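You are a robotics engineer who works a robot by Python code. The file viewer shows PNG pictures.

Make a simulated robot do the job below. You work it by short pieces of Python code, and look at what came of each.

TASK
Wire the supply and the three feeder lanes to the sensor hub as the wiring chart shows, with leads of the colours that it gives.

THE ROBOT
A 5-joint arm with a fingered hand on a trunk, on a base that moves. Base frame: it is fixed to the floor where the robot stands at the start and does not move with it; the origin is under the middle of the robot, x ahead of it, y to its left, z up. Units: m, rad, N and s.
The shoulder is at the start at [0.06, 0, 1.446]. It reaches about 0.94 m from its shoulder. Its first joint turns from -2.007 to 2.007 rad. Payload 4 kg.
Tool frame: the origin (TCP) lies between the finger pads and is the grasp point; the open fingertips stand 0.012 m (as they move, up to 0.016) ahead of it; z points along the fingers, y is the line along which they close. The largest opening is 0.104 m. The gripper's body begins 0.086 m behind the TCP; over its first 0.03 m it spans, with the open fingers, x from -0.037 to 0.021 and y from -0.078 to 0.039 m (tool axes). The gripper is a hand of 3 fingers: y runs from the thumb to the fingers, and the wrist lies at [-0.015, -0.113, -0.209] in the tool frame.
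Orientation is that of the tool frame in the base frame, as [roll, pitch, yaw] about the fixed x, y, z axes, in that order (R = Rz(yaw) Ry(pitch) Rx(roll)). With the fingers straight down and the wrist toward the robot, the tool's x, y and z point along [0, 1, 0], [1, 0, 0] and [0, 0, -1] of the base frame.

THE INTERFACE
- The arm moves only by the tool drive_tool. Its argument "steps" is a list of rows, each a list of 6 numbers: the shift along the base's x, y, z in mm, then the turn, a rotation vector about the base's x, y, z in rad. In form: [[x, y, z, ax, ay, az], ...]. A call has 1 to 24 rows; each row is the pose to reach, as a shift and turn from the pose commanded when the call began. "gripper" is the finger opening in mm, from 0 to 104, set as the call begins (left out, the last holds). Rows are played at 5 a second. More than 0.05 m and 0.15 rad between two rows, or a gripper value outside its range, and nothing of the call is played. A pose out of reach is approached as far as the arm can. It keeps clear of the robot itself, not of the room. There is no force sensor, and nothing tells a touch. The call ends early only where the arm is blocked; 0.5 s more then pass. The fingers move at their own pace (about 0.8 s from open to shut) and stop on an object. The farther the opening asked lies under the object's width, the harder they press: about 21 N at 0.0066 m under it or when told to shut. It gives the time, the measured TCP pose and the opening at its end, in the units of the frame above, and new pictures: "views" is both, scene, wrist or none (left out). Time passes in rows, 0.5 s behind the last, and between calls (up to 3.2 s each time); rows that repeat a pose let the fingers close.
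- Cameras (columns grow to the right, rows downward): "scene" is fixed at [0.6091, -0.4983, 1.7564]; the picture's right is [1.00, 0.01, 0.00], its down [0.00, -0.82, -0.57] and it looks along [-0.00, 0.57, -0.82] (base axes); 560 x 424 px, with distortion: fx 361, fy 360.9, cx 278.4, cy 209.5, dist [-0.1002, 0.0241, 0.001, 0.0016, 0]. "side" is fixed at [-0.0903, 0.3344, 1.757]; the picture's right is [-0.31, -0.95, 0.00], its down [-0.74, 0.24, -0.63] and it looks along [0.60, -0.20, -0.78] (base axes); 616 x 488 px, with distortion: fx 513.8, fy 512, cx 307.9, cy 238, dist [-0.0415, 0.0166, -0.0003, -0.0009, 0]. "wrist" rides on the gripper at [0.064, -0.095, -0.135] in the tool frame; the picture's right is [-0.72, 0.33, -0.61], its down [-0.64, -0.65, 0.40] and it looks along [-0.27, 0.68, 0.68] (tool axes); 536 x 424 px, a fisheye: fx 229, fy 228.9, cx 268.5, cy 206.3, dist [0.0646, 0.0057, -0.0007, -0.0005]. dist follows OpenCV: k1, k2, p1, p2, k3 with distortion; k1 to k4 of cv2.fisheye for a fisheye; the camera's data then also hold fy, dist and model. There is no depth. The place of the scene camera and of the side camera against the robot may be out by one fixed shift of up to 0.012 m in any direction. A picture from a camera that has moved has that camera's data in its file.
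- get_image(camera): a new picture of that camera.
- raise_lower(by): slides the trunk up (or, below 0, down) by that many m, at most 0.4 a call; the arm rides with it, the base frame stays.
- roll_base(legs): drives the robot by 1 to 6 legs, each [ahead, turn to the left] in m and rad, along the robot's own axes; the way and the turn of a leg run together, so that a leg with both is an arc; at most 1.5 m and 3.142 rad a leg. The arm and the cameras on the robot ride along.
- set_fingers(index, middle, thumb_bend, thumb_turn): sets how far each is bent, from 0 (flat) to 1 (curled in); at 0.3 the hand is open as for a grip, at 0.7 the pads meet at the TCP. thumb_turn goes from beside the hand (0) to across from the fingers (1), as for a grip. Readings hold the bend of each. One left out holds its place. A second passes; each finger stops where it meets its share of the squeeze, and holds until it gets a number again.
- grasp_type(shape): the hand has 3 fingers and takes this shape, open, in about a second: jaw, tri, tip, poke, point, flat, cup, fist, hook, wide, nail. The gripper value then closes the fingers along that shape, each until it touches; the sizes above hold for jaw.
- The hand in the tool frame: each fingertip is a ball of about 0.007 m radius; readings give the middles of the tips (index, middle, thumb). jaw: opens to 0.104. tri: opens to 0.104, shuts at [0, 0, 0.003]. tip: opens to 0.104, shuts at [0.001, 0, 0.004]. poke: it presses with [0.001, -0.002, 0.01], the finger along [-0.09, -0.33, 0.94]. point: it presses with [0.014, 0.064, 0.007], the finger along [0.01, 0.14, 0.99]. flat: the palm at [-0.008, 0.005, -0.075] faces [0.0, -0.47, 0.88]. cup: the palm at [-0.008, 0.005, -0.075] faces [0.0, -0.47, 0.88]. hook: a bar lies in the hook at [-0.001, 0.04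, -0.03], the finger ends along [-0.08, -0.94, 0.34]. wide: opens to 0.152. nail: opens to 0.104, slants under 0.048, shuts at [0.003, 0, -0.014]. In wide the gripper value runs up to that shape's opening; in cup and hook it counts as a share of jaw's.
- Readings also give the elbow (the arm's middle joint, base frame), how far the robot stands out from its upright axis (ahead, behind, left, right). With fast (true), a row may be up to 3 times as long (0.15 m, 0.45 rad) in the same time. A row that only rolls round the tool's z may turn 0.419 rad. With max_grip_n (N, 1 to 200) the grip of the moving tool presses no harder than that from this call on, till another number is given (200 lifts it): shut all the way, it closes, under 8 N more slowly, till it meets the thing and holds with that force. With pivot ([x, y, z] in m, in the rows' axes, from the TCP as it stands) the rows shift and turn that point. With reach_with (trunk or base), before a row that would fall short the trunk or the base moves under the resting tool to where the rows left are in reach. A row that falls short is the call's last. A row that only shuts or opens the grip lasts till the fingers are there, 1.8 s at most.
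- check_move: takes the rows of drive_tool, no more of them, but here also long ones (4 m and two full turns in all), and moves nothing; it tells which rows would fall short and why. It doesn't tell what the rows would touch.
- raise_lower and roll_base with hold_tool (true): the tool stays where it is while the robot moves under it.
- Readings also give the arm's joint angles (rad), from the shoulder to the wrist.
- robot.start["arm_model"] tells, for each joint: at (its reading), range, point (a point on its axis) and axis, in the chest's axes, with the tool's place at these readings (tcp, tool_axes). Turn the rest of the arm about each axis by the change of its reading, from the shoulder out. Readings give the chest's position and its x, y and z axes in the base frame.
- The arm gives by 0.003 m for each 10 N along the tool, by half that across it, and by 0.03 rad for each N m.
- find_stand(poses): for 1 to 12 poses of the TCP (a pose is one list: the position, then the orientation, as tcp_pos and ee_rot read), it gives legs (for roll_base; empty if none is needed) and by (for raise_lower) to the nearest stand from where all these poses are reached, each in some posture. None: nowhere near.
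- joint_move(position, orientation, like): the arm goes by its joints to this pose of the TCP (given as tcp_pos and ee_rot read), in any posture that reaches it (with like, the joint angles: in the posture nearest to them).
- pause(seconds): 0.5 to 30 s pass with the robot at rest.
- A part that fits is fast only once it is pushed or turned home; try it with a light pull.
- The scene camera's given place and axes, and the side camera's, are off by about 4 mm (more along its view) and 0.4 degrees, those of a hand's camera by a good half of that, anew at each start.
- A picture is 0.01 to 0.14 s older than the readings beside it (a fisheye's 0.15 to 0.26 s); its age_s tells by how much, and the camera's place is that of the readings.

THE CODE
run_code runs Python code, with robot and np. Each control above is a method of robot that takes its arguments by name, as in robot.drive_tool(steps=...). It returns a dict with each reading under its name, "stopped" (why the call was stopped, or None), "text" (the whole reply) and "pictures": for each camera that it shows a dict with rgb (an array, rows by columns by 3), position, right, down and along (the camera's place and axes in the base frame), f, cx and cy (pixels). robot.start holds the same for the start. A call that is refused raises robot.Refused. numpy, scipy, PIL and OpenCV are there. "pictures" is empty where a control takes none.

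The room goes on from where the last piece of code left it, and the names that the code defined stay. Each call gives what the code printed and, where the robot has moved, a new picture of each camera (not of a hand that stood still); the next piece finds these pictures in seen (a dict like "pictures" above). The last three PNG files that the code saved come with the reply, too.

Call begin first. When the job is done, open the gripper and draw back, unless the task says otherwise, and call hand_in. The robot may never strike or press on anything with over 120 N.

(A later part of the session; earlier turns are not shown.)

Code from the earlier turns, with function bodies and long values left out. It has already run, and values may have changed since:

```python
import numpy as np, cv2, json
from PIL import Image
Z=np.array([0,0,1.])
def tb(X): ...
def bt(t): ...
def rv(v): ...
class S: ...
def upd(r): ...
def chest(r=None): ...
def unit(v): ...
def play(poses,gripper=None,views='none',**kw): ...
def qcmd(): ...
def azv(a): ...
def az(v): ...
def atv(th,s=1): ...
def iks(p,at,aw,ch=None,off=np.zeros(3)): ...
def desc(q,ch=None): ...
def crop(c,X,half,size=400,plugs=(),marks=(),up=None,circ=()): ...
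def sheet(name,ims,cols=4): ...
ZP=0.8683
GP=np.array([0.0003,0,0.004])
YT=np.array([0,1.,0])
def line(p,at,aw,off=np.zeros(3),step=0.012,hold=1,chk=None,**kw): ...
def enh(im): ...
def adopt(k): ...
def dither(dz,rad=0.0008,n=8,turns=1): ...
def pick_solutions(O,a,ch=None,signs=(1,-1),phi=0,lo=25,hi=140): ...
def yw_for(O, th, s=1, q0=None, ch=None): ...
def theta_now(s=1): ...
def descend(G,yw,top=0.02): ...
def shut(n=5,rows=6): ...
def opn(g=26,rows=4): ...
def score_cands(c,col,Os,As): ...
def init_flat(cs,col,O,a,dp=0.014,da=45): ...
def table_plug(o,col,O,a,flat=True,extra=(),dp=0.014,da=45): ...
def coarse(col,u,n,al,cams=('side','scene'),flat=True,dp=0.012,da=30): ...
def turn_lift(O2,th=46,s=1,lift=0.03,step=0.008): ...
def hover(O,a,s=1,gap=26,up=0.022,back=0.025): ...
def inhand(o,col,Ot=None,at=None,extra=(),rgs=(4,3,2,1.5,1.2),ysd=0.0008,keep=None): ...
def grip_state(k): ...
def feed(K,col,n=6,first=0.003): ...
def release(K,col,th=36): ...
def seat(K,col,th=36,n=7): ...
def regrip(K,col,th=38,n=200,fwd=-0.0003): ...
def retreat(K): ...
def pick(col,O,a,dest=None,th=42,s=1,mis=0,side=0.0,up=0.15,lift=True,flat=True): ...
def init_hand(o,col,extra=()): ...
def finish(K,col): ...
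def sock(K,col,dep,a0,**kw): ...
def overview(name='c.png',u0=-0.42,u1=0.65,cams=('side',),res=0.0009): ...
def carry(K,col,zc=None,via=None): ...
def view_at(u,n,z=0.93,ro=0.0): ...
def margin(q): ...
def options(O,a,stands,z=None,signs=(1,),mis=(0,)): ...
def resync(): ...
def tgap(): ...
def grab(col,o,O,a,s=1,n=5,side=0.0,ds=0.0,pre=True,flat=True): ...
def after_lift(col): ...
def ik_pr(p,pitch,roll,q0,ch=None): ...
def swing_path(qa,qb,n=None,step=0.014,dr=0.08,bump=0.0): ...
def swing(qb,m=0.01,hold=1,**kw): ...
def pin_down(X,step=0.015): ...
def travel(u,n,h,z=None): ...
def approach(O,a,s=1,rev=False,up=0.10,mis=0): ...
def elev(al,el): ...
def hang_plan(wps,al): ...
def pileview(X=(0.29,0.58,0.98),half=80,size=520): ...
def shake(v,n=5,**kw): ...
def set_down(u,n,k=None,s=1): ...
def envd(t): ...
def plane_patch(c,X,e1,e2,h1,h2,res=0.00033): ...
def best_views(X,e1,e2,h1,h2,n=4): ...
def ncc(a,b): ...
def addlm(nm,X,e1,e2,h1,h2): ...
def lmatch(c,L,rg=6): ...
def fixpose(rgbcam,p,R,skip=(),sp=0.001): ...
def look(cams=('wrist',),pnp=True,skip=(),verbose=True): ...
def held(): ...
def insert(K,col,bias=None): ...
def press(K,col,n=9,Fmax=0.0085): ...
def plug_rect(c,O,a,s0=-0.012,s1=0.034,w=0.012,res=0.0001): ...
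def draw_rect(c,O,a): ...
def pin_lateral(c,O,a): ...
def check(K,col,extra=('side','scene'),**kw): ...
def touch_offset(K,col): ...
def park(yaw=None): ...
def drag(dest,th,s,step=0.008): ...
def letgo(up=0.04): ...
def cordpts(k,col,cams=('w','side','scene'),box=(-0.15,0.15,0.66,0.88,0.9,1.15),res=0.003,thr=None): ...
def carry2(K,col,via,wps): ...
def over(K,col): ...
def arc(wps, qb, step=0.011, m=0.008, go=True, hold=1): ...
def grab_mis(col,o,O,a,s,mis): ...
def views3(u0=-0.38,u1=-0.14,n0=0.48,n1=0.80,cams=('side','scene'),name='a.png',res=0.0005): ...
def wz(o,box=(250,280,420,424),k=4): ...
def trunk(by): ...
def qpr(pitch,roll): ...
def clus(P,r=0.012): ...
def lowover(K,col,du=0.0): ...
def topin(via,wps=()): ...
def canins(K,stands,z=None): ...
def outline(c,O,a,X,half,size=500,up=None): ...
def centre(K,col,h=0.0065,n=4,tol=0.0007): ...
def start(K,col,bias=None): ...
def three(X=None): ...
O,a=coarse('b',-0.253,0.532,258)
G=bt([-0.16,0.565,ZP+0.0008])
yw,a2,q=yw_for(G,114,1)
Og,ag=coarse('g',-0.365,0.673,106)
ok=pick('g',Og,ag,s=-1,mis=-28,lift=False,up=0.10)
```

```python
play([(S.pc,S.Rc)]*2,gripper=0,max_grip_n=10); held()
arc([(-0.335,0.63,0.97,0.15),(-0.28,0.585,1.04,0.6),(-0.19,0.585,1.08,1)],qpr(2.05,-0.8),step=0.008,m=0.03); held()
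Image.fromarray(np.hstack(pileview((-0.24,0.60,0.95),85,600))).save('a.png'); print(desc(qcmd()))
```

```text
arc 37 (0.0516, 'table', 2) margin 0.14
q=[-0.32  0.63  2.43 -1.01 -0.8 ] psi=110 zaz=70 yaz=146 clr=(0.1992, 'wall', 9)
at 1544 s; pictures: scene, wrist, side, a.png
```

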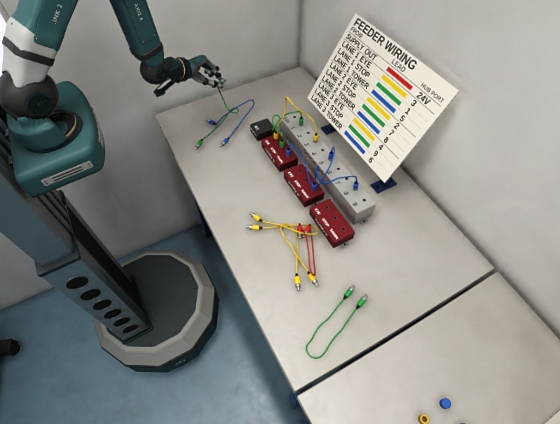

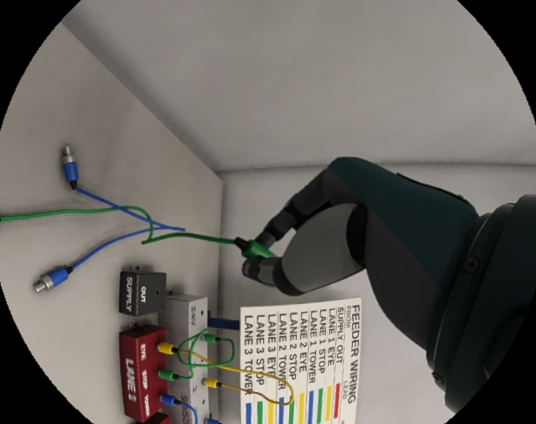

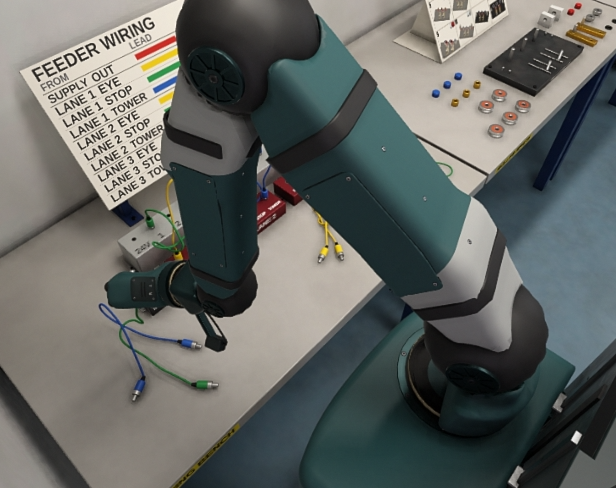

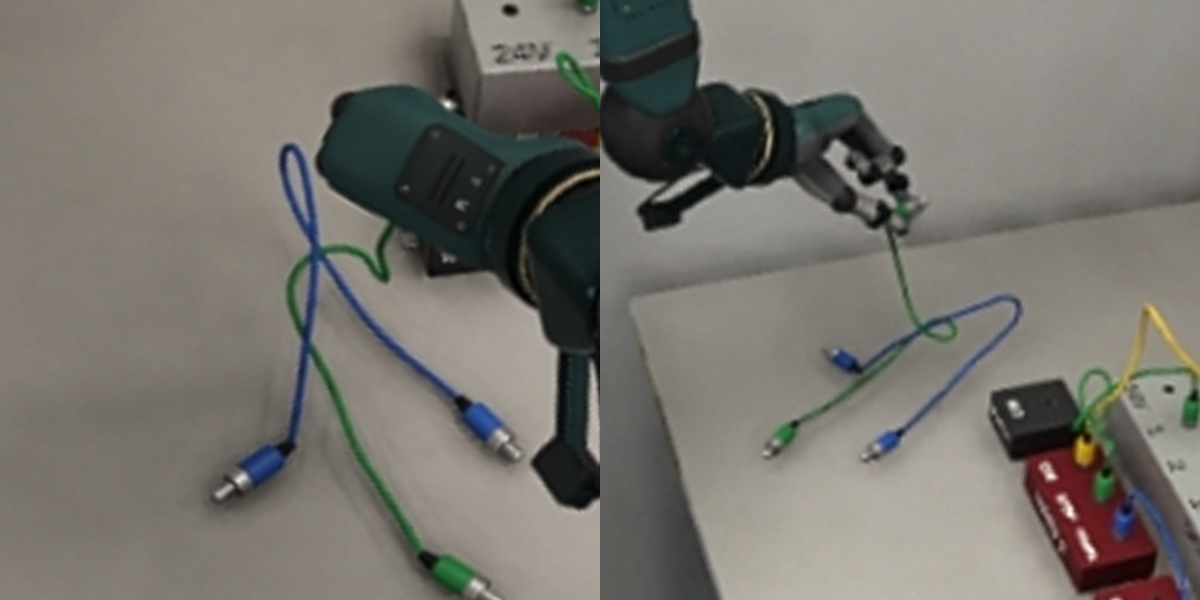

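```python
ims=[]
arc([(-0.14,0.585,1.09,1)],qpr(1.8,-1.0),step=0.008,m=0.03); held(); ims.append(pileview((-0.22,0.60,0.98),90,500)[1])
for i in range(2):
    trunk(0.05); held(); ims.append(pileview((-0.22,0.60,0.98),90,500)[1])
sheet('a.png',ims,3); print(desc(qcmd()),tb(S.pc))
```

```text
arc 7 (0.1918, 'table', 14) margin 0.07
trunk [0.0321, 0.06, 1.3682] (array([-0.9, -0.8, -1.5]), array([-0.001, -0.003,  0.002]))
trunk [0.0328, 0.0618, 1.4149] (array([-1.8, -0.5, -1.8]), array([-0.001, -0.003,  0.002]))
q=[-0.23  0.78  2.5  -1.47 -1.  ] psi=105 zaz=69 yaz=149 clr=(0.2422, 'wall', 9) [-0.14   0.585  1.19 ]
at 1550 s; pictures: scene, wrist, side, a.png
```

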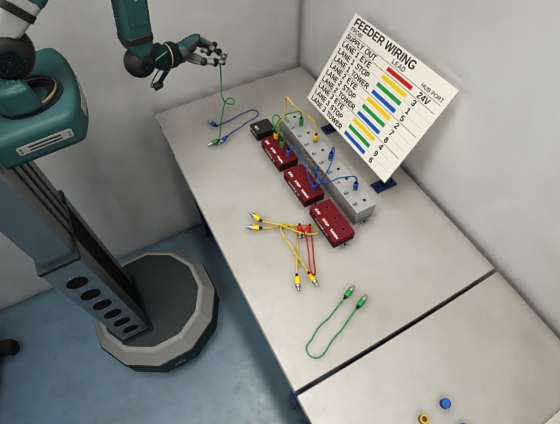

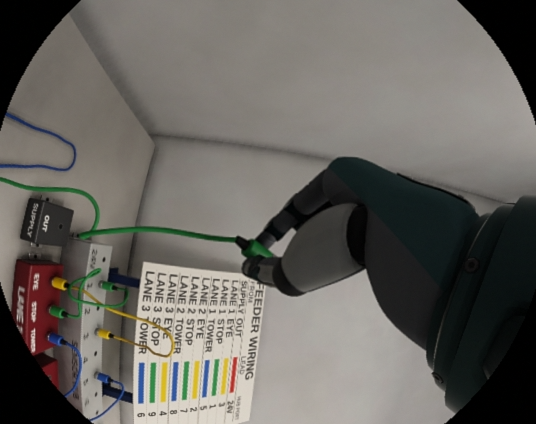

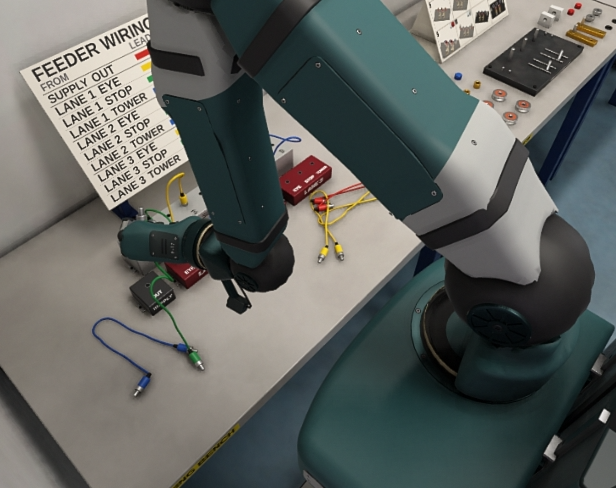

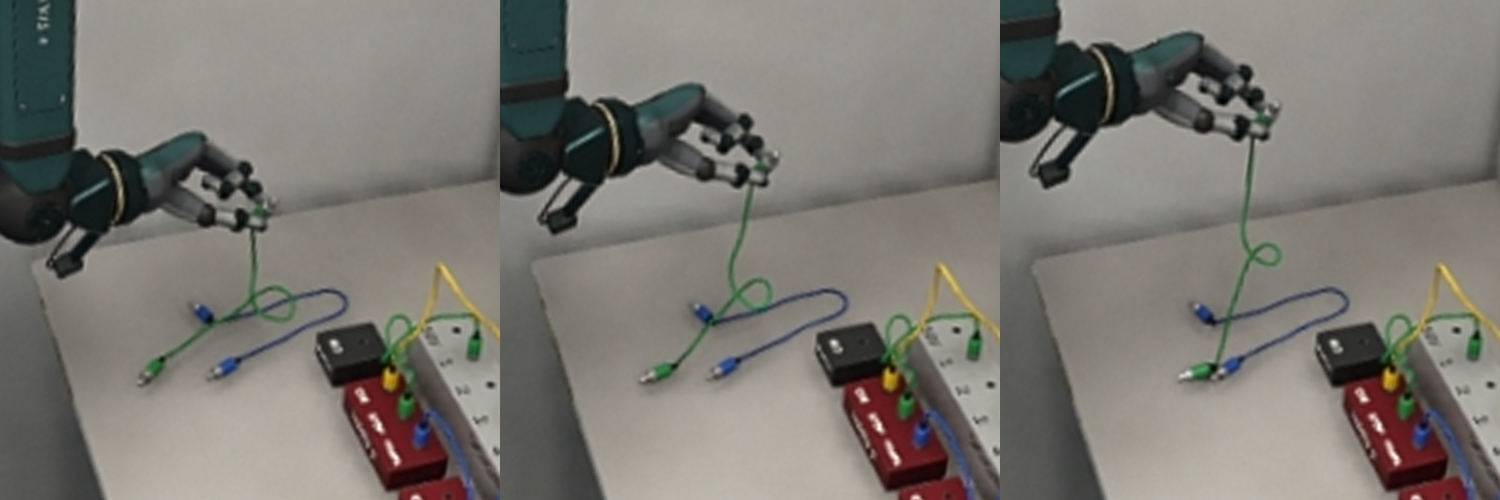

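```python
trunk(0.05); held(); ims=[pileview((-0.14,0.58,1.03),100,500)[1]]
arc([(-0.13,0.595,1.27,0.6),(-0.11,0.60,1.31,1)],qpr(1.58,-1.1),step=0.006,m=0.03,hold=12); held(); ims.append(pileview((-0.14,0.58,1.03),100,500)[1])
sheet('a.png',ims,2); print(desc(qcmd()),tb(S.pc))
```

```text
trunk [0.0332, 0.0608, 1.4659] (array([-0.5, -0.8, -1.1]), array([-0.001, -0.003,  0.002]))
arc 14 (0.2439, 'wall', 9) margin 0.03
q=[-0.17  0.71  2.53 -1.66 -1.1 ] psi=101 zaz=67 yaz=151 clr=(0.2679, 'wall', 9) [-0.11  0.6   1.31]
at 1558 s; pictures: scene, wrist, side, a.png
```

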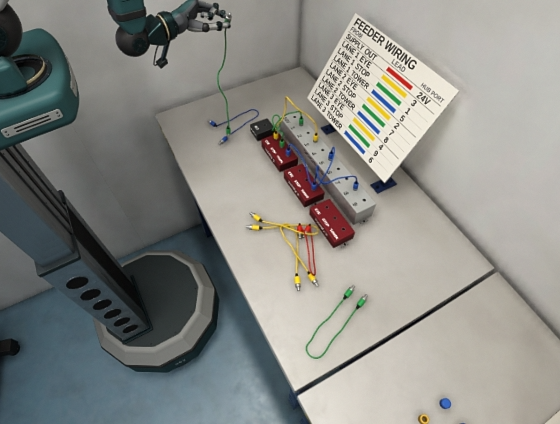

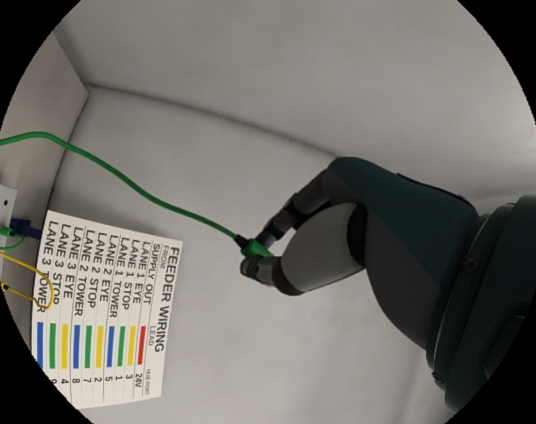

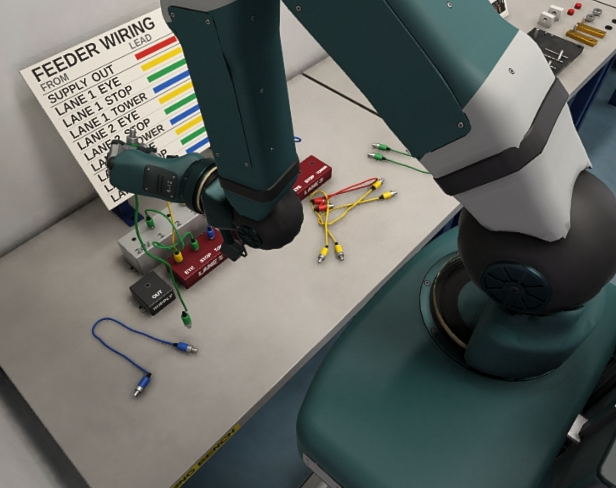

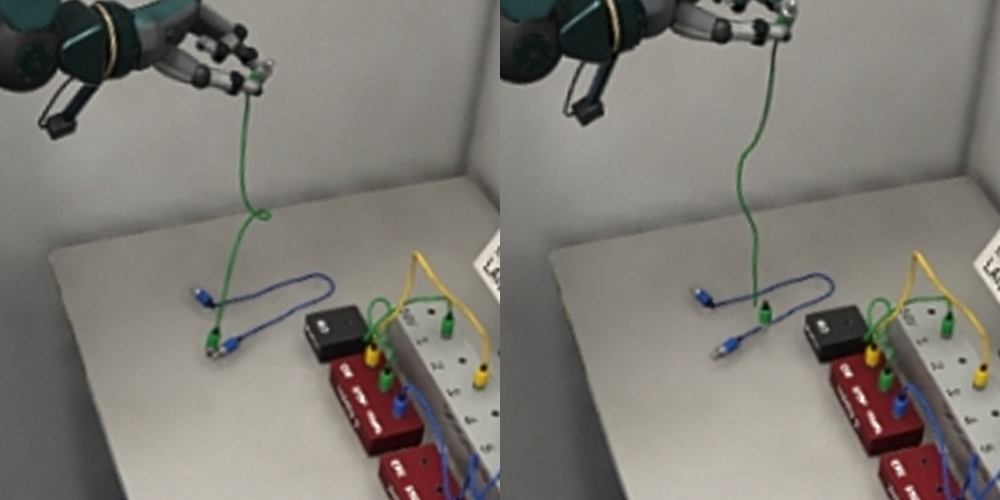

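```python
arc([(-0.075,0.60,1.31,0),(-0.075,0.595,1.27,0.3),(-0.04,0.59,1.215,0.7),(0.02,0.59,1.14,1)],qpr(1.95,-1.0),step=0.007,m=0.05); held()
ims=[pileview((-0.02,0.58,0.98),100,500)[1]]
trunk(1.316-chest()[0][2]); held(); ims.append(pileview((-0.02,0.58,0.98),100,500)[1])
Gd=bt([0.04,0.565,ZP+0.0008])
for al in (155,160,165):
    for s,th,q,yw_ in pick_solutions(Gd,azv(al),signs=(-1,),lo=50,hi=130): print(al,round(th),'%.2f'%margin(q),desc(q))
sheet('a.png',ims,2); print(desc(qcmd()),tb(S.pc))
```

```text
arc 36 (0.2342, 'plugs', 2) margin 0.02
trunk [0.0333, 0.0606, 1.3193] (array([-0.4, -0.1, -0.9]), array([-0.003, -0.006,  0.004]))
155 105 0.27 q=[ 0.14  1.42  1.09  1.33 -2.73] psi=84 zaz=-25 yaz=-115 clr=(0.0193, 'table', 2)
160 100 0.15 q=[ 0.15  1.39  1.14  1.28 -2.85] psi=83 zaz=-20 yaz=-110 clr=(0.0197, 'table', 2)
165 96 0.03 q=[ 0.15  1.37  1.18  1.25 -2.97] psi=83 zaz=-15 yaz=-105 clr=(0.02, 'table', 2)
q=[ 0.11  1.03  2.33 -1.42 -1.  ] psi=85 zaz=46 yaz=129 clr=(0.1116, 'lanes', 2) [0.02   0.59   0.9901]
at 1572 s; pictures: scene, wrist, side, a.png
```

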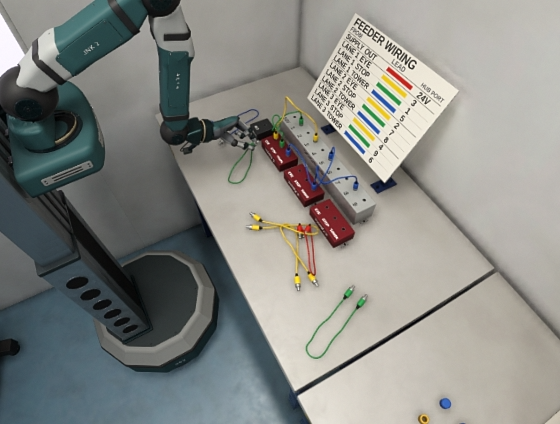

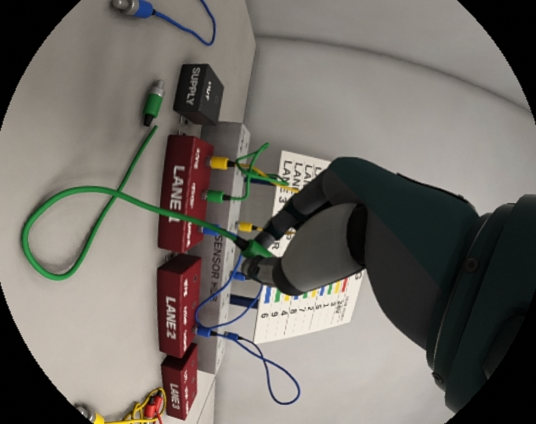

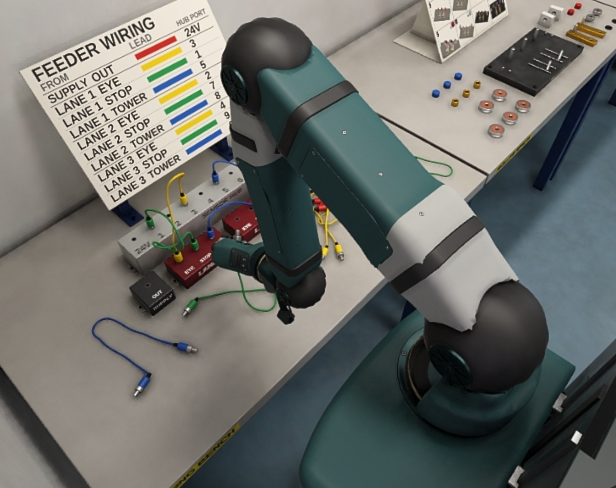

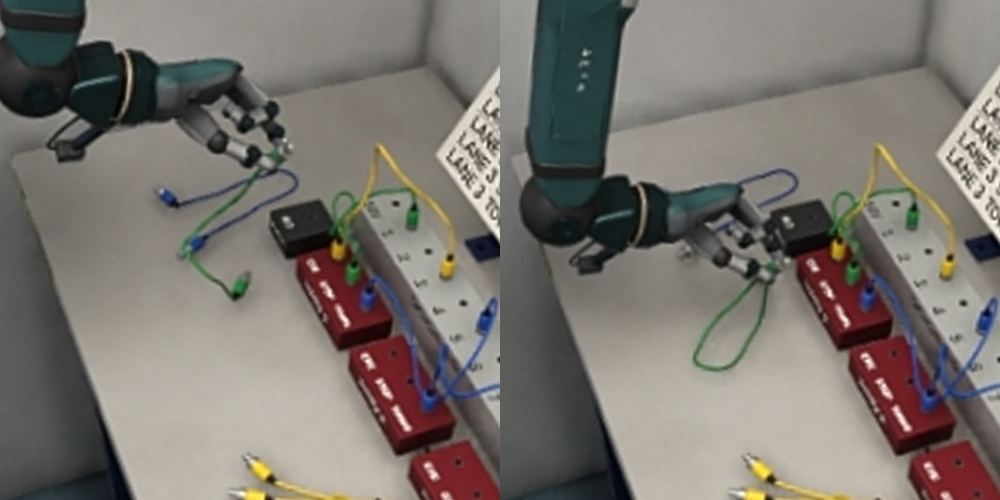

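```python
ims=[]
for i in range(3):
    k=look(('wrist','side'),verbose=False); X=bt([-0.075,0.605,ZP]); ims+=[enh(crop(k['w'],X,30,400)),enh(crop(k['side'],X,22,400))]
    upd(robot.pause(seconds=0.7))
sheet('a.png',ims[0::2]+ims[1::2],3)
```

```text
at 1576 s; pictures: scene, wrist, side, a.png
```

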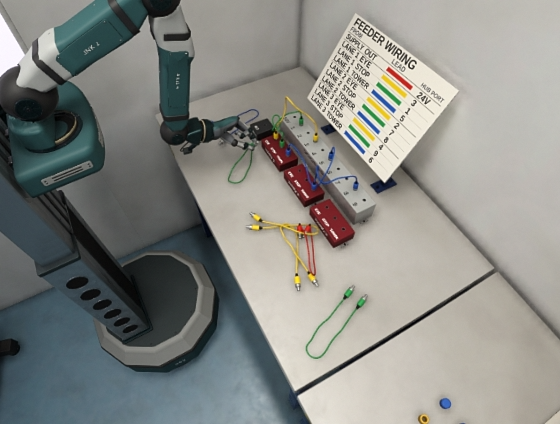

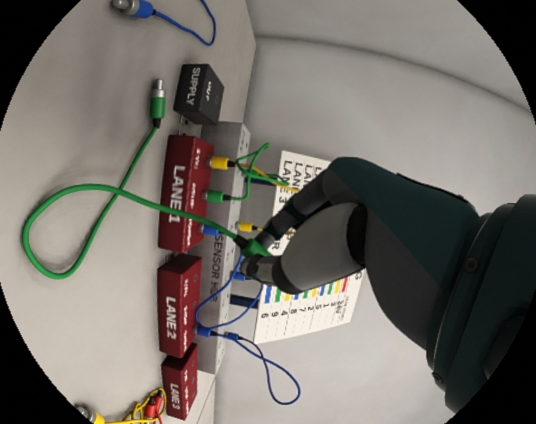

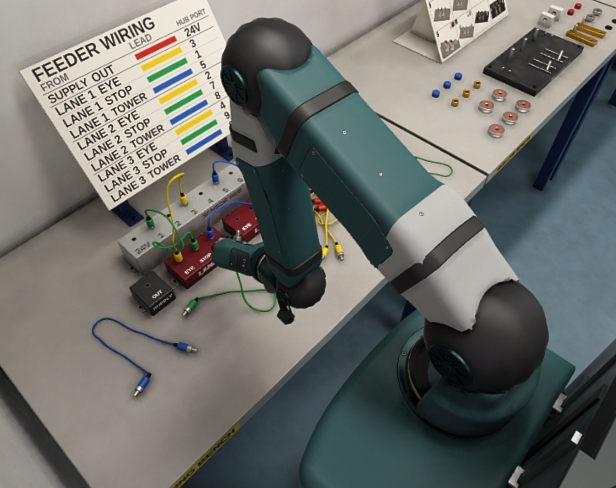

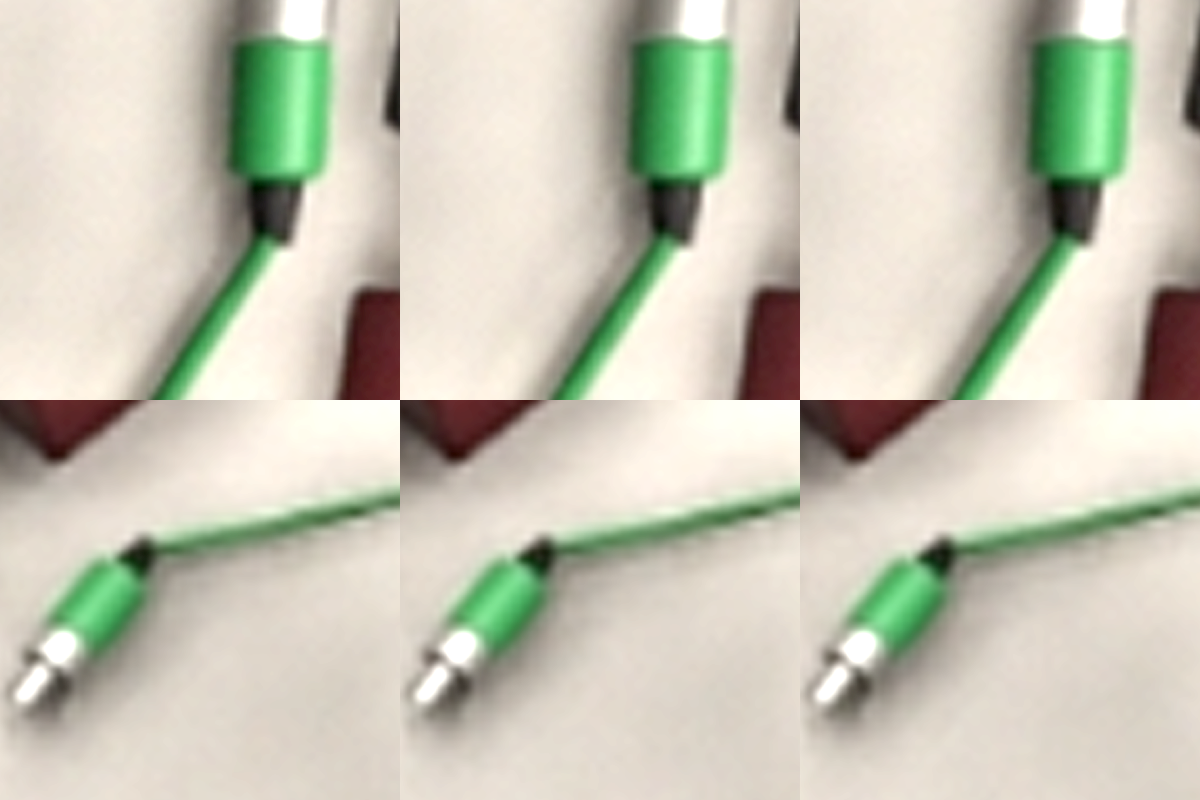

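```python
s,th,qd,ywd=pick_solutions(Gd,azv(160),signs=(-1,),lo=50,hi=130)[0]
arc([(0.035,0.58,0.95,0.55),(0.04,0.565,0.90,1)],qd,step=0.008,m=0.015); held()
play([(S.pc,S.Rc)]*2,gripper=0,max_grip_n=5)
line(Gd+Z*0.012,YT,ywd,GP,0.008,hold=0); line(Gd,YT,ywd,GP,0.004,hold=1); held(); S.G=Gd
letgo(0.05); line(bt([0.03,0.53,0.95]),YT,ywd,GP,0.012,hold=0)
park(-0.3); overview()
```

```text
arc 34 (0.0467, 'table', 2) margin 0.15
at 1596 s; pictures: scene, wrist, side, c.png
```

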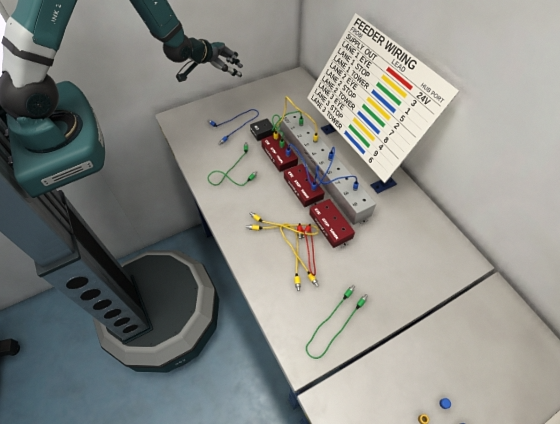

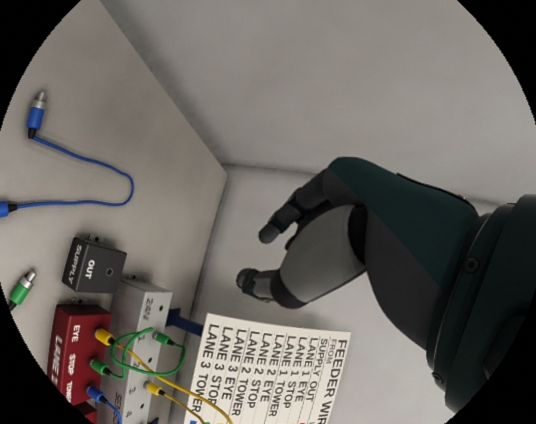

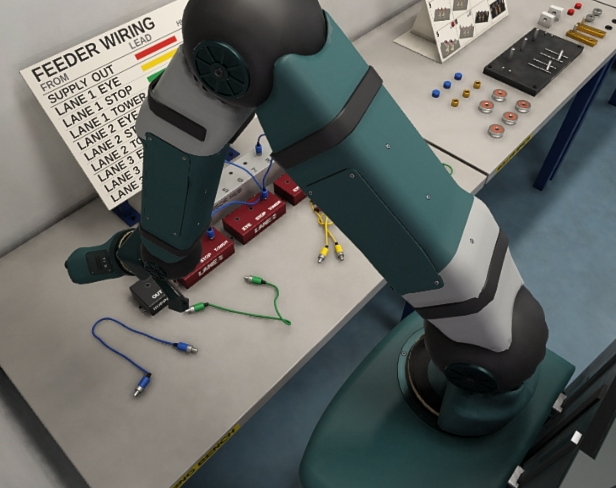

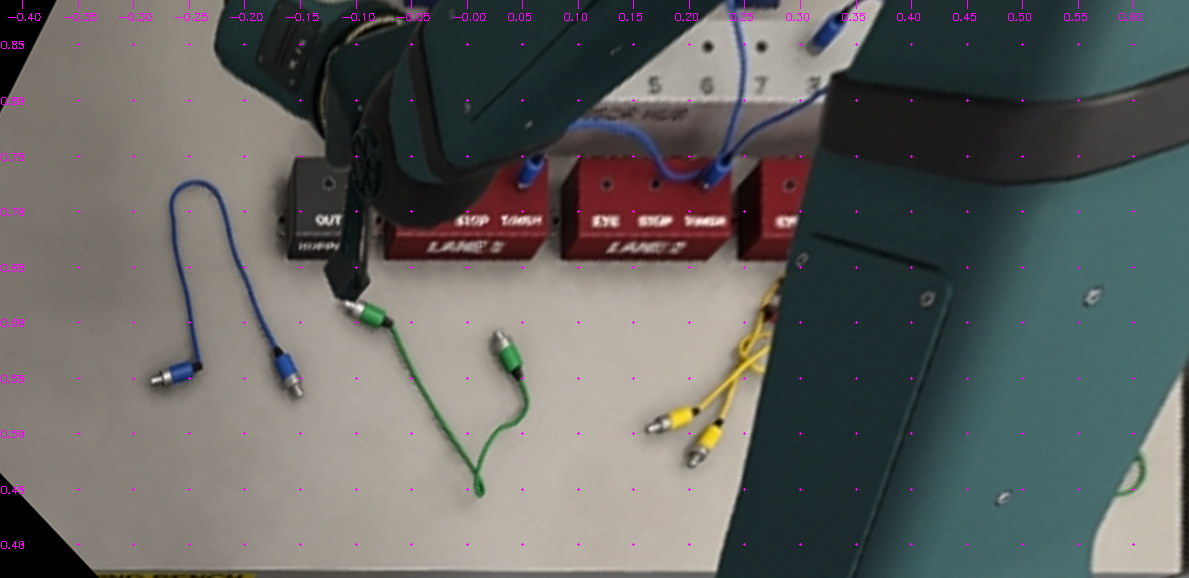

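```python
def pick2(col,O,a,dest,want=52,hi=100,th=42,up=0.10):
    # pinch with the least mismatch that gives lean >= want, pivot up to hi if needed, then down to th and lift
    for mis in (0,5,10,15,20,25,30,-5,-10,-15,-20,-25,-30):
        sols=[s_ for s_ in pick_solutions(O,rv(Z*np.radians(mis))@a,signs=(1,),lo=want-6,hi=128) if s_[2][3]<0.5]
        if sols: break
    print('mis',mis,'th',sols[0][1]); ok=pick(col,O,a,mis=mis,lift=False,up=up)
    if not ok: return False
    if sols[0][1]<85: drag(dest,hi,1)
    turn_lift(bt([dest[0],dest[1],0]),th,1); held(); after_lift(col); sheet('b.png',S.ims,6); return True
O,a=coarse('g',0.038,0.57,117)
ok=pick2('g',O,a,(0.045,0.58))
```

```text
coarse [0.0394 0.5675 0.868 ] az 114 a_z 0.01 score 17.0 {'rms': 0.25, 'n': [71, 82], 'sd': array([0.16, 0.17, 0.18])}
mis 10 th 48.390920350216746
  sol 48 q=[ 0.29  1.32  2.12 -1.23  0.98] psi=75 zaz=124 yaz=34 clr=(0.0098, 'table', 5)
pnp 19 bad [] true-cmd [ 1.2  0.3 -1.2]
plug [0.0389 0.5678 0.8683] az 115.7 a_z 0.000 score 12.7 {'rms': 0.19, 'n': [74], 'sd': array([0.11, 0.09, 0.1 ])}
shut gap 0.0125
lifted gap 0.0132 theta 42
pnp 19 bad [] true-cmd [ 0.6 -0.2 -0.4]
inhand O [ 1.5 -0.2  5.1] th 45.4 ay 0.5 tip [21.   0.1 24.3] fwd 1.5 gap 0.0132 {'rms': 0.28, 'n': [57, 44, 51], 'sd': array([0.26, 0.09, 0.31])}
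at 1627 s; pictures: scene, wrist, side, a.png, b.png
```

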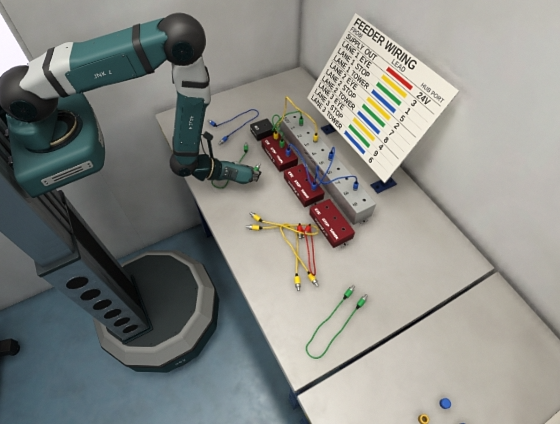

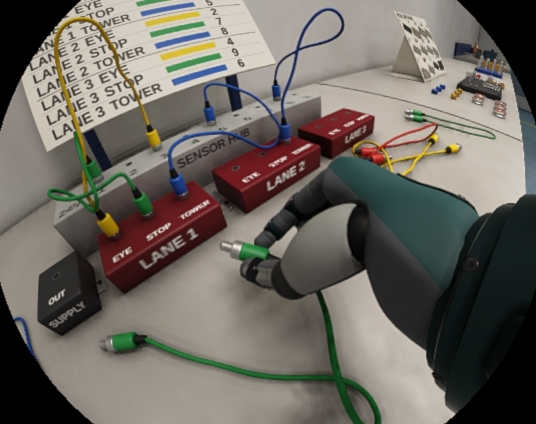

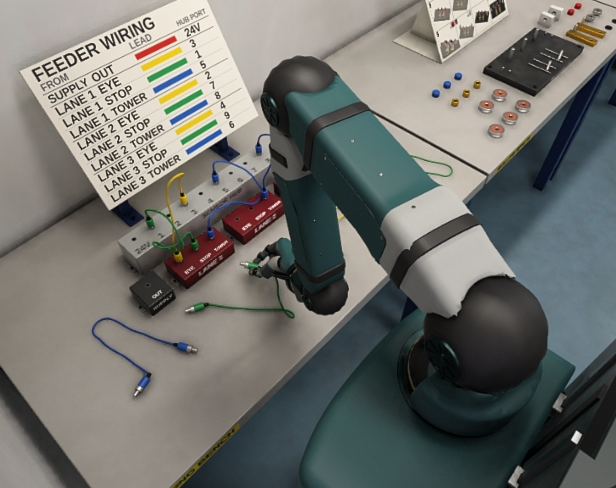

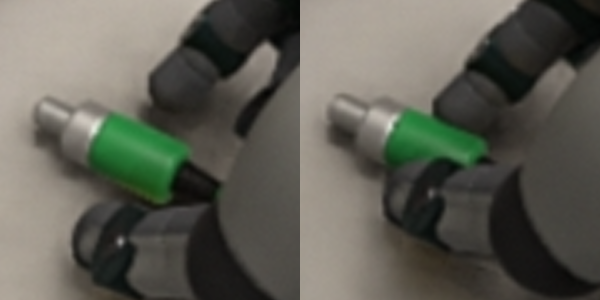

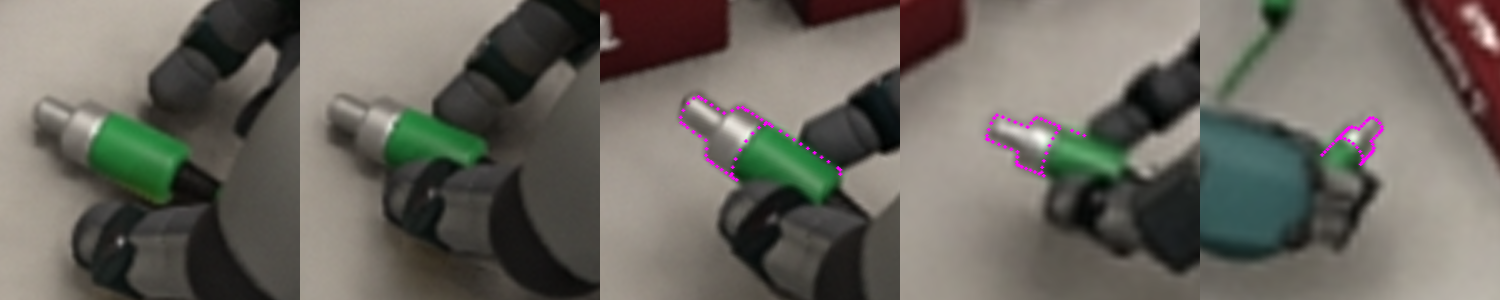

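```python
print(tgap()); K='2S'; S.K=K
topin((0.07,0.59,0.92),[(0.15,0.62,0.92)])
lowover(K,'g',0.0)
```

```text
0.0118
q=[ 0.2   1.01  2.24 -1.08 -1.04] psi=80 zaz=33 yaz=124 clr=(0.0744, 'lanes', 2)
pnp 16 bad [] true-cmd [ 1.4 -0.3 -1.4]
inhand O [ 1.8 -0.6  4.8] th 49.0 ay 0.4 tip [22.5 -0.4 22.7] fwd 1.2 gap 0.0132 {'rms': 0.24, 'n': [56, 0, 46], 'sd': array([0.23, 0.11, 0.13])}
  lat -0.2 q 1.51 tip-socket [ -0.5 -51.6   8.7] axis [-0.06  -0.028 -0.998]
pnp 15 bad ['t2', 'f2S-18', 'f3S+18'] true-cmd [ 1.1 -0.3 -0.9]
inhand O [ 1.9 -0.1  4.9] th 49.8 ay 1.0 tip [22.8  0.4 22.6] fwd 1.0 gap 0.0132 {'rms': 0.21, 'n': [48, 0, 45], 'sd': array([0.22, 0.12, 0.12])}
  lat 0.1 q 1.68 tip-socket [-0.5  0.4  6.8] axis [-0.007  0.002 -1.   ]
at 1642 s; pictures: scene, wrist, side, a.png
```

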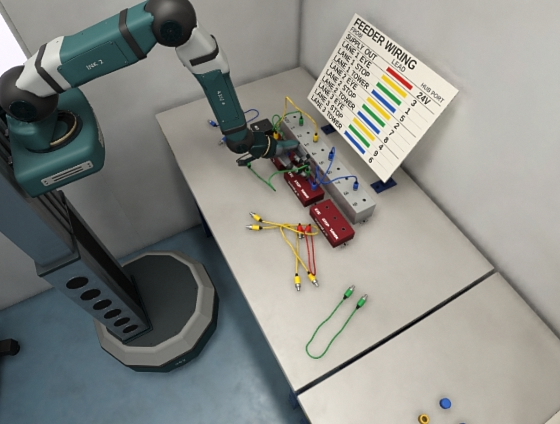

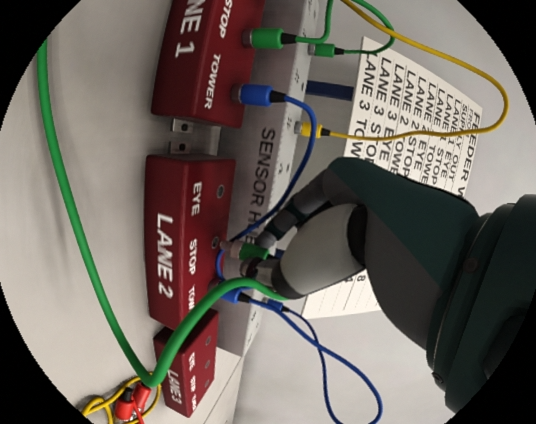

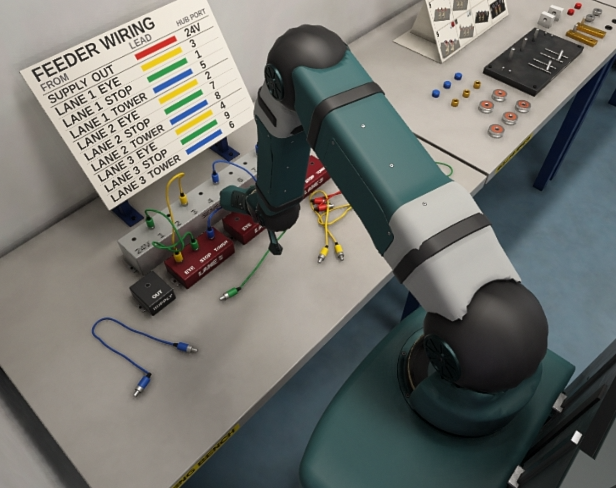

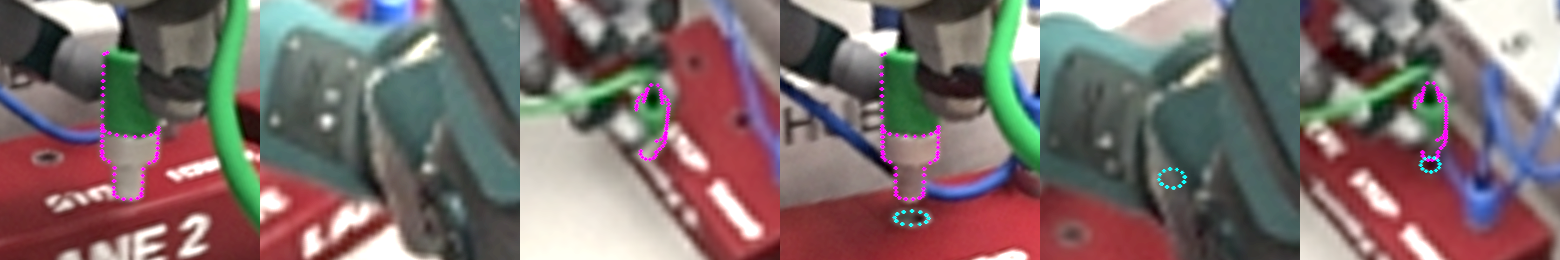

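```python
ok=insert(K,'g')
```

```text
dep 0.5 lean 1,-1 give 0.1 pnp 12 al 1.3 fw 0.5 gap 13
 dep 2.0 lean 0,1 give -0.2 pnp 13 al 0.6 fw 0.6 gap 10
 dep 2.8 lean -0,1 give 0.6 pnp 12 al 0.5 fw 0.8 gap 10
 dep 3.8 lean -1,0 give 1.0 pnp 12 al 0.3 fw 1.1 gap 10
   kinematic depth 3.5
 dep 4.2 lean -1,-4 give -0.9 pnp 18 al 16.7 fw -2.8 gap 26
 dep 3.9 lean -1,-5 give -0.6 pnp 17 al 1.7 fw -1.8 gap 26
 dep 3.9 lean -1,-4 give -0.5 pnp 19 al 1.8 fw -1.0 gap 26
shut gap 0.0073
 dep 4.0 lean -1,-2 give -0.4 pnp 19 al 2.5 fw 0.5 gap 7
 dep 4.3 lean -2,-3 give 0.8 pnp 19 al 2.3 fw 0.3 gap 7
 dep 5.1 lean -1,-0 give 1.8 pnp 19 al 2.1 fw 0.1 gap 7
 dep 5.7 lean -1,1 give 2.8 pnp 19 al 2.4 fw 0.0 gap 7
 dep 6.4 lean 1,1 give 3.8 pnp 18 al 2.1 fw -0.1 gap 7
 dep 8.9 lean -1,1 give 3.2 pnp 18 al 2.1 fw 0.3 gap 7
 dep 10.4 lean 2,1 give 3.5 pnp 18 al 1.9 fw -0.0 gap 7
 dep 10.5 lean 1,2 give 5.0 pnp 17 al 1.7 fw 0.1 gap 7
 dep 10.5 lean 0,1 give -0.8 pnp 17 al 23.2 fw -1.7 gap 25
SEATED 2S
at 1690 s; pictures: scene, wrist, side, b.png
```

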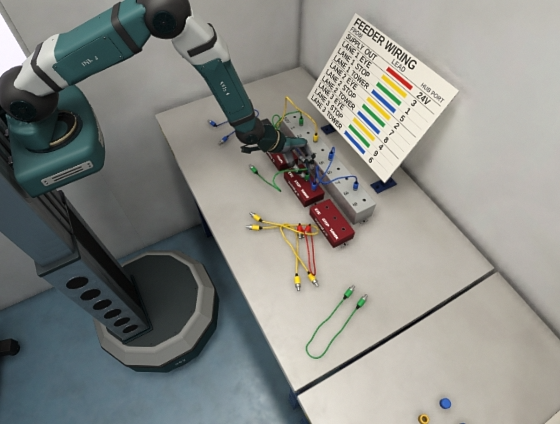

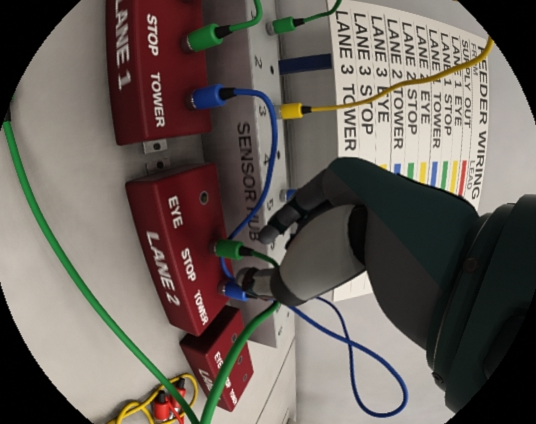

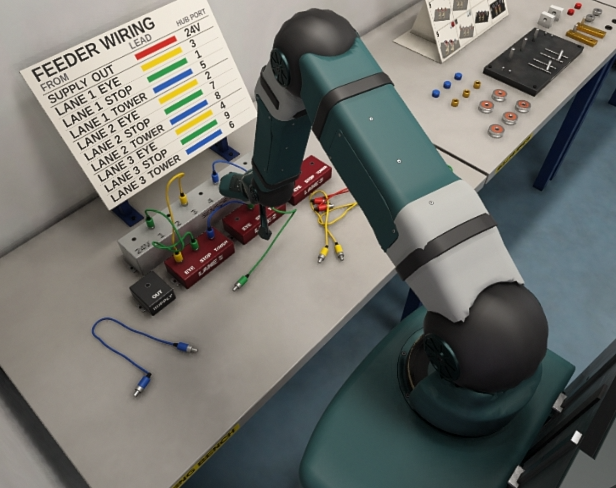

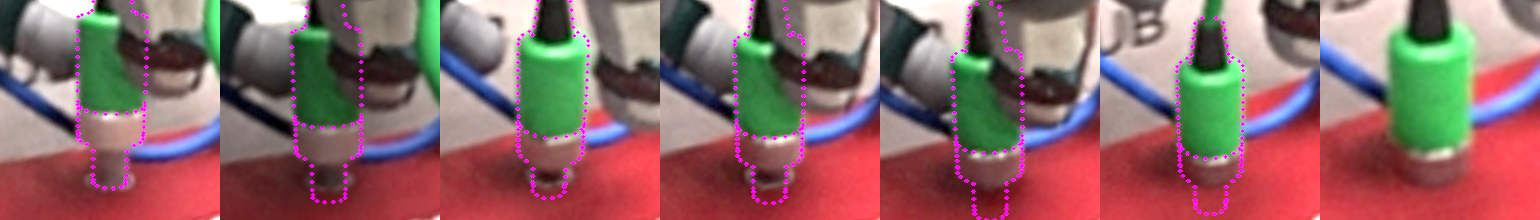

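```python
retreat(K); S.K=None
q=min([q for q in iks(bt([0.20,0.60,1.0]),atv(45),-Z) if q[3]<0.5],key=lambda q:np.abs(q-qcmd()).sum())
park(-0.35); overview(cams=('side','scene'))
Image.fromarray(np.hstack(pileview((0.20,0.76,0.97),55,600))).save('a.png')
```

```text
at 1697 s; pictures: scene, wrist, side, c.png, a.png
```

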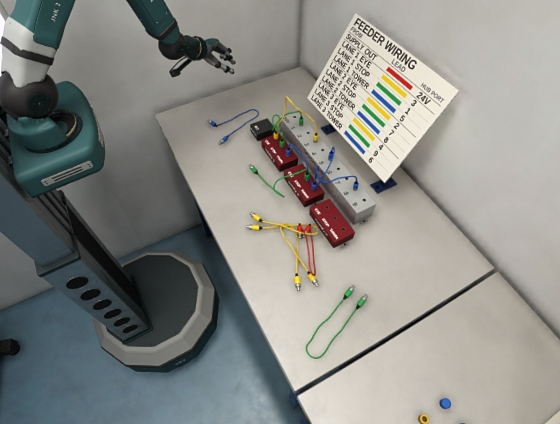

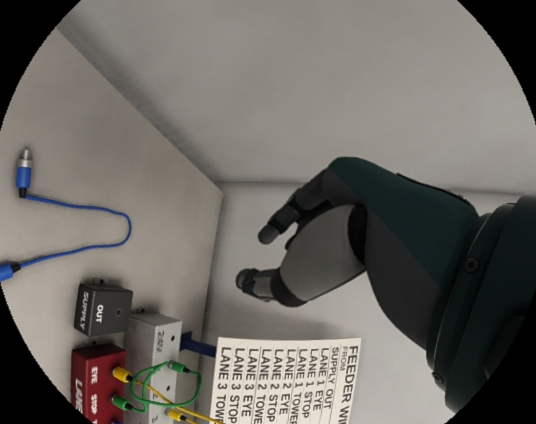

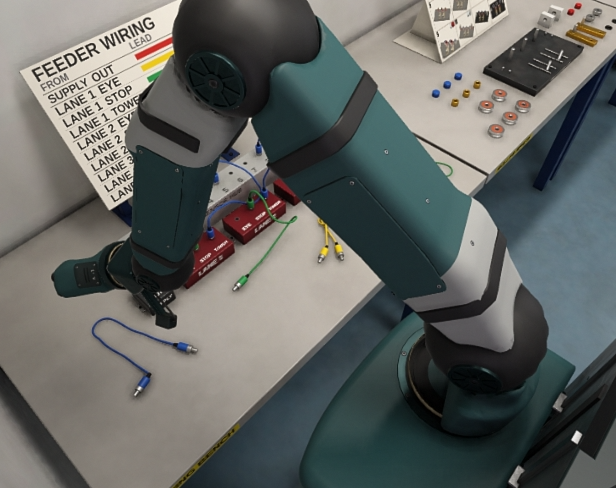

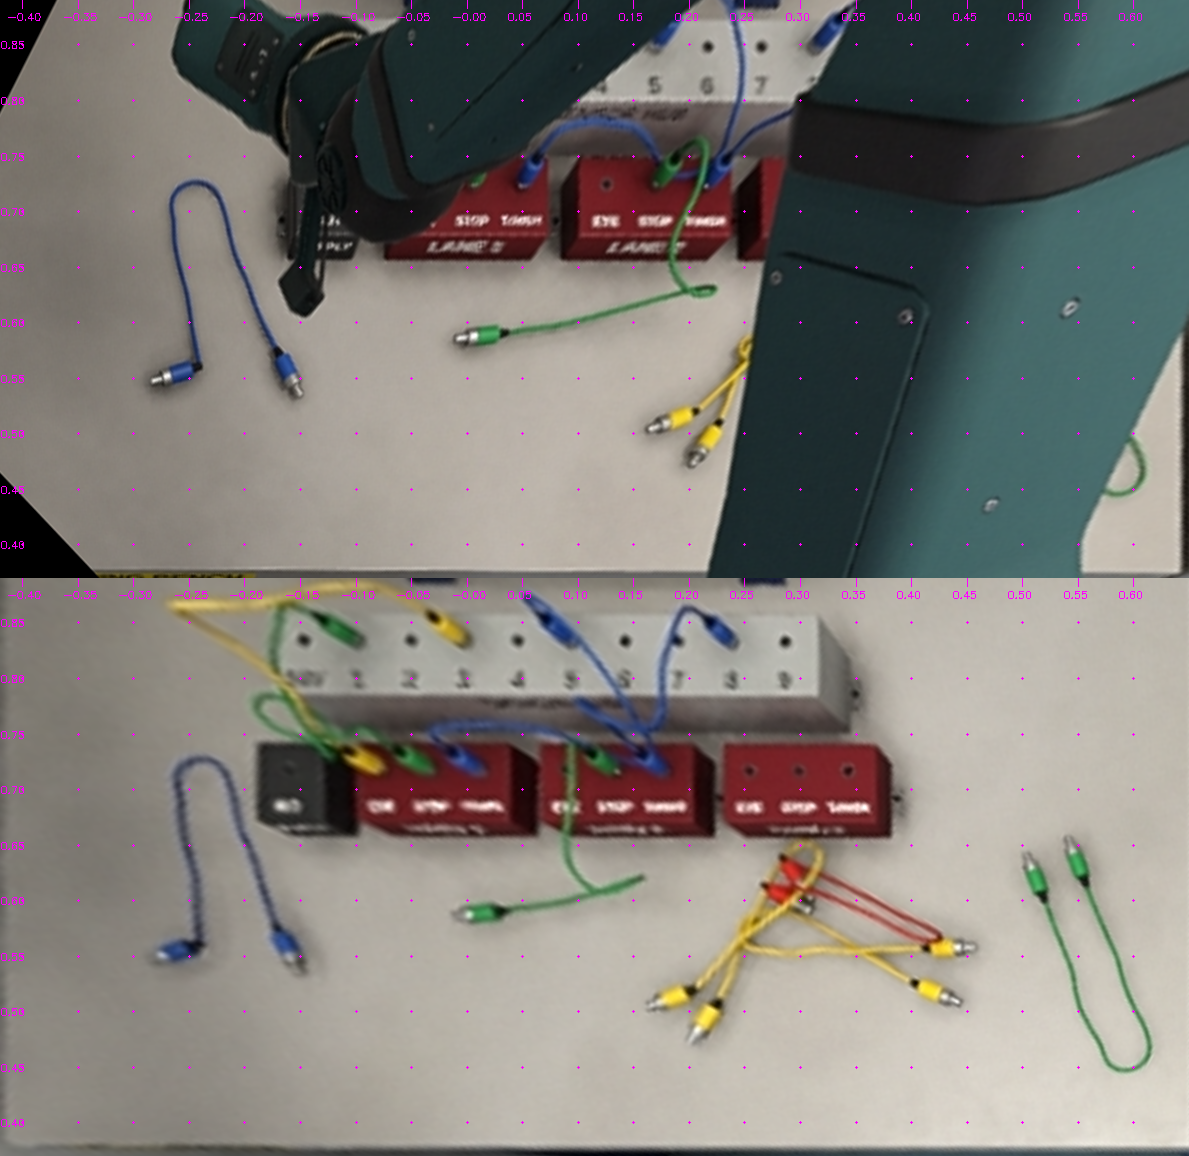

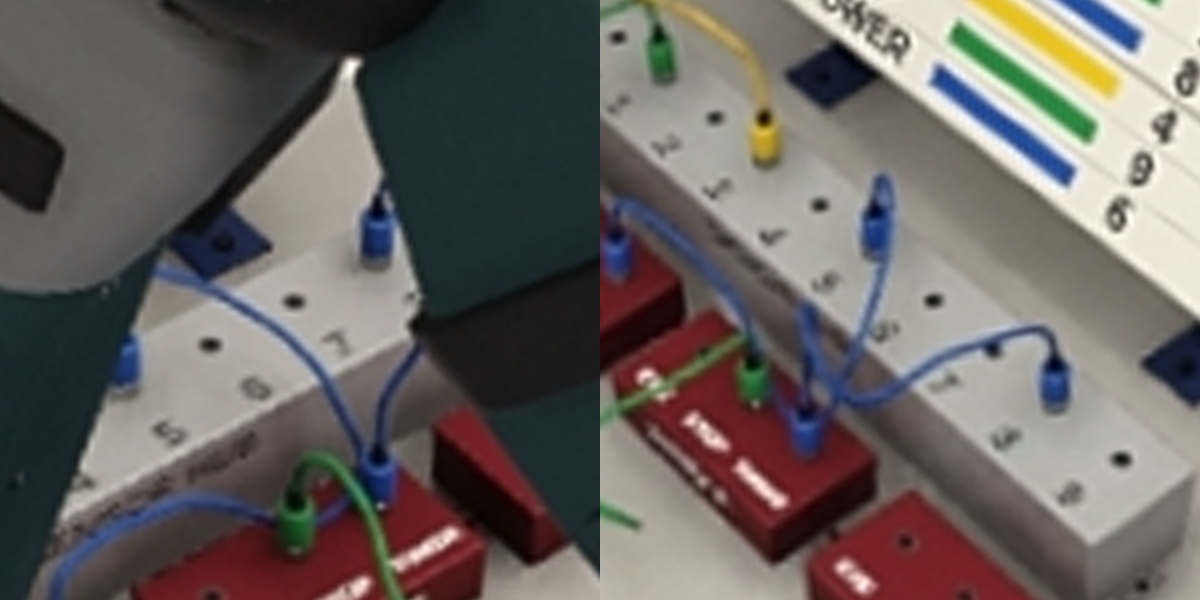

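```python
O,a=coarse('g',0.018,0.588,186)
ok=pick('g',O,a,dest=(0.035,0.575),th=42,up=0.10); print(ok)
if ok:
    sheet('b.png',S.ims,5)
    K='7'; S.K=K
    carry2(K,'g',(0.07,0.59,0.97),[(0.13,0.66,1.0),(0.16,0.74,1.01),(0.21,0.785,0.995)])
```

```text
coarse [0.0161 0.5885 0.8683] az 186 a_z 0.00 score 15.4 {'rms': 0.26, 'n': [77, 77], 'sd': array([0.19, 0.17, 0.24])}
  sol 100 q=[ 0.15  1.11  2.03 -0.66 -0.28] psi=83 zaz=6 yaz=96 clr=(0.019, 'table', 2)
pnp 9 bad [] true-cmd [ 0.9 -0.6  0.7]
plug [0.0164 0.5883 0.8683] az 186.9 a_z -0.001 score 13.5 {'rms': 0.22, 'n': [71], 'sd': array([0.12, 0.09, 0.1 ])}
plug [0.0162 0.5885 0.8683] az 186.2 a_z 0.000 score 10.1 {'rms': 0.22, 'n': [43], 'sd': array([0.16, 0.13, 0.1 ])}
   off along 0.6 side 1.2 yaw -1
shut gap 0.0043
False
at 1708 s; pictures: scene, wrist, side, a.png
```

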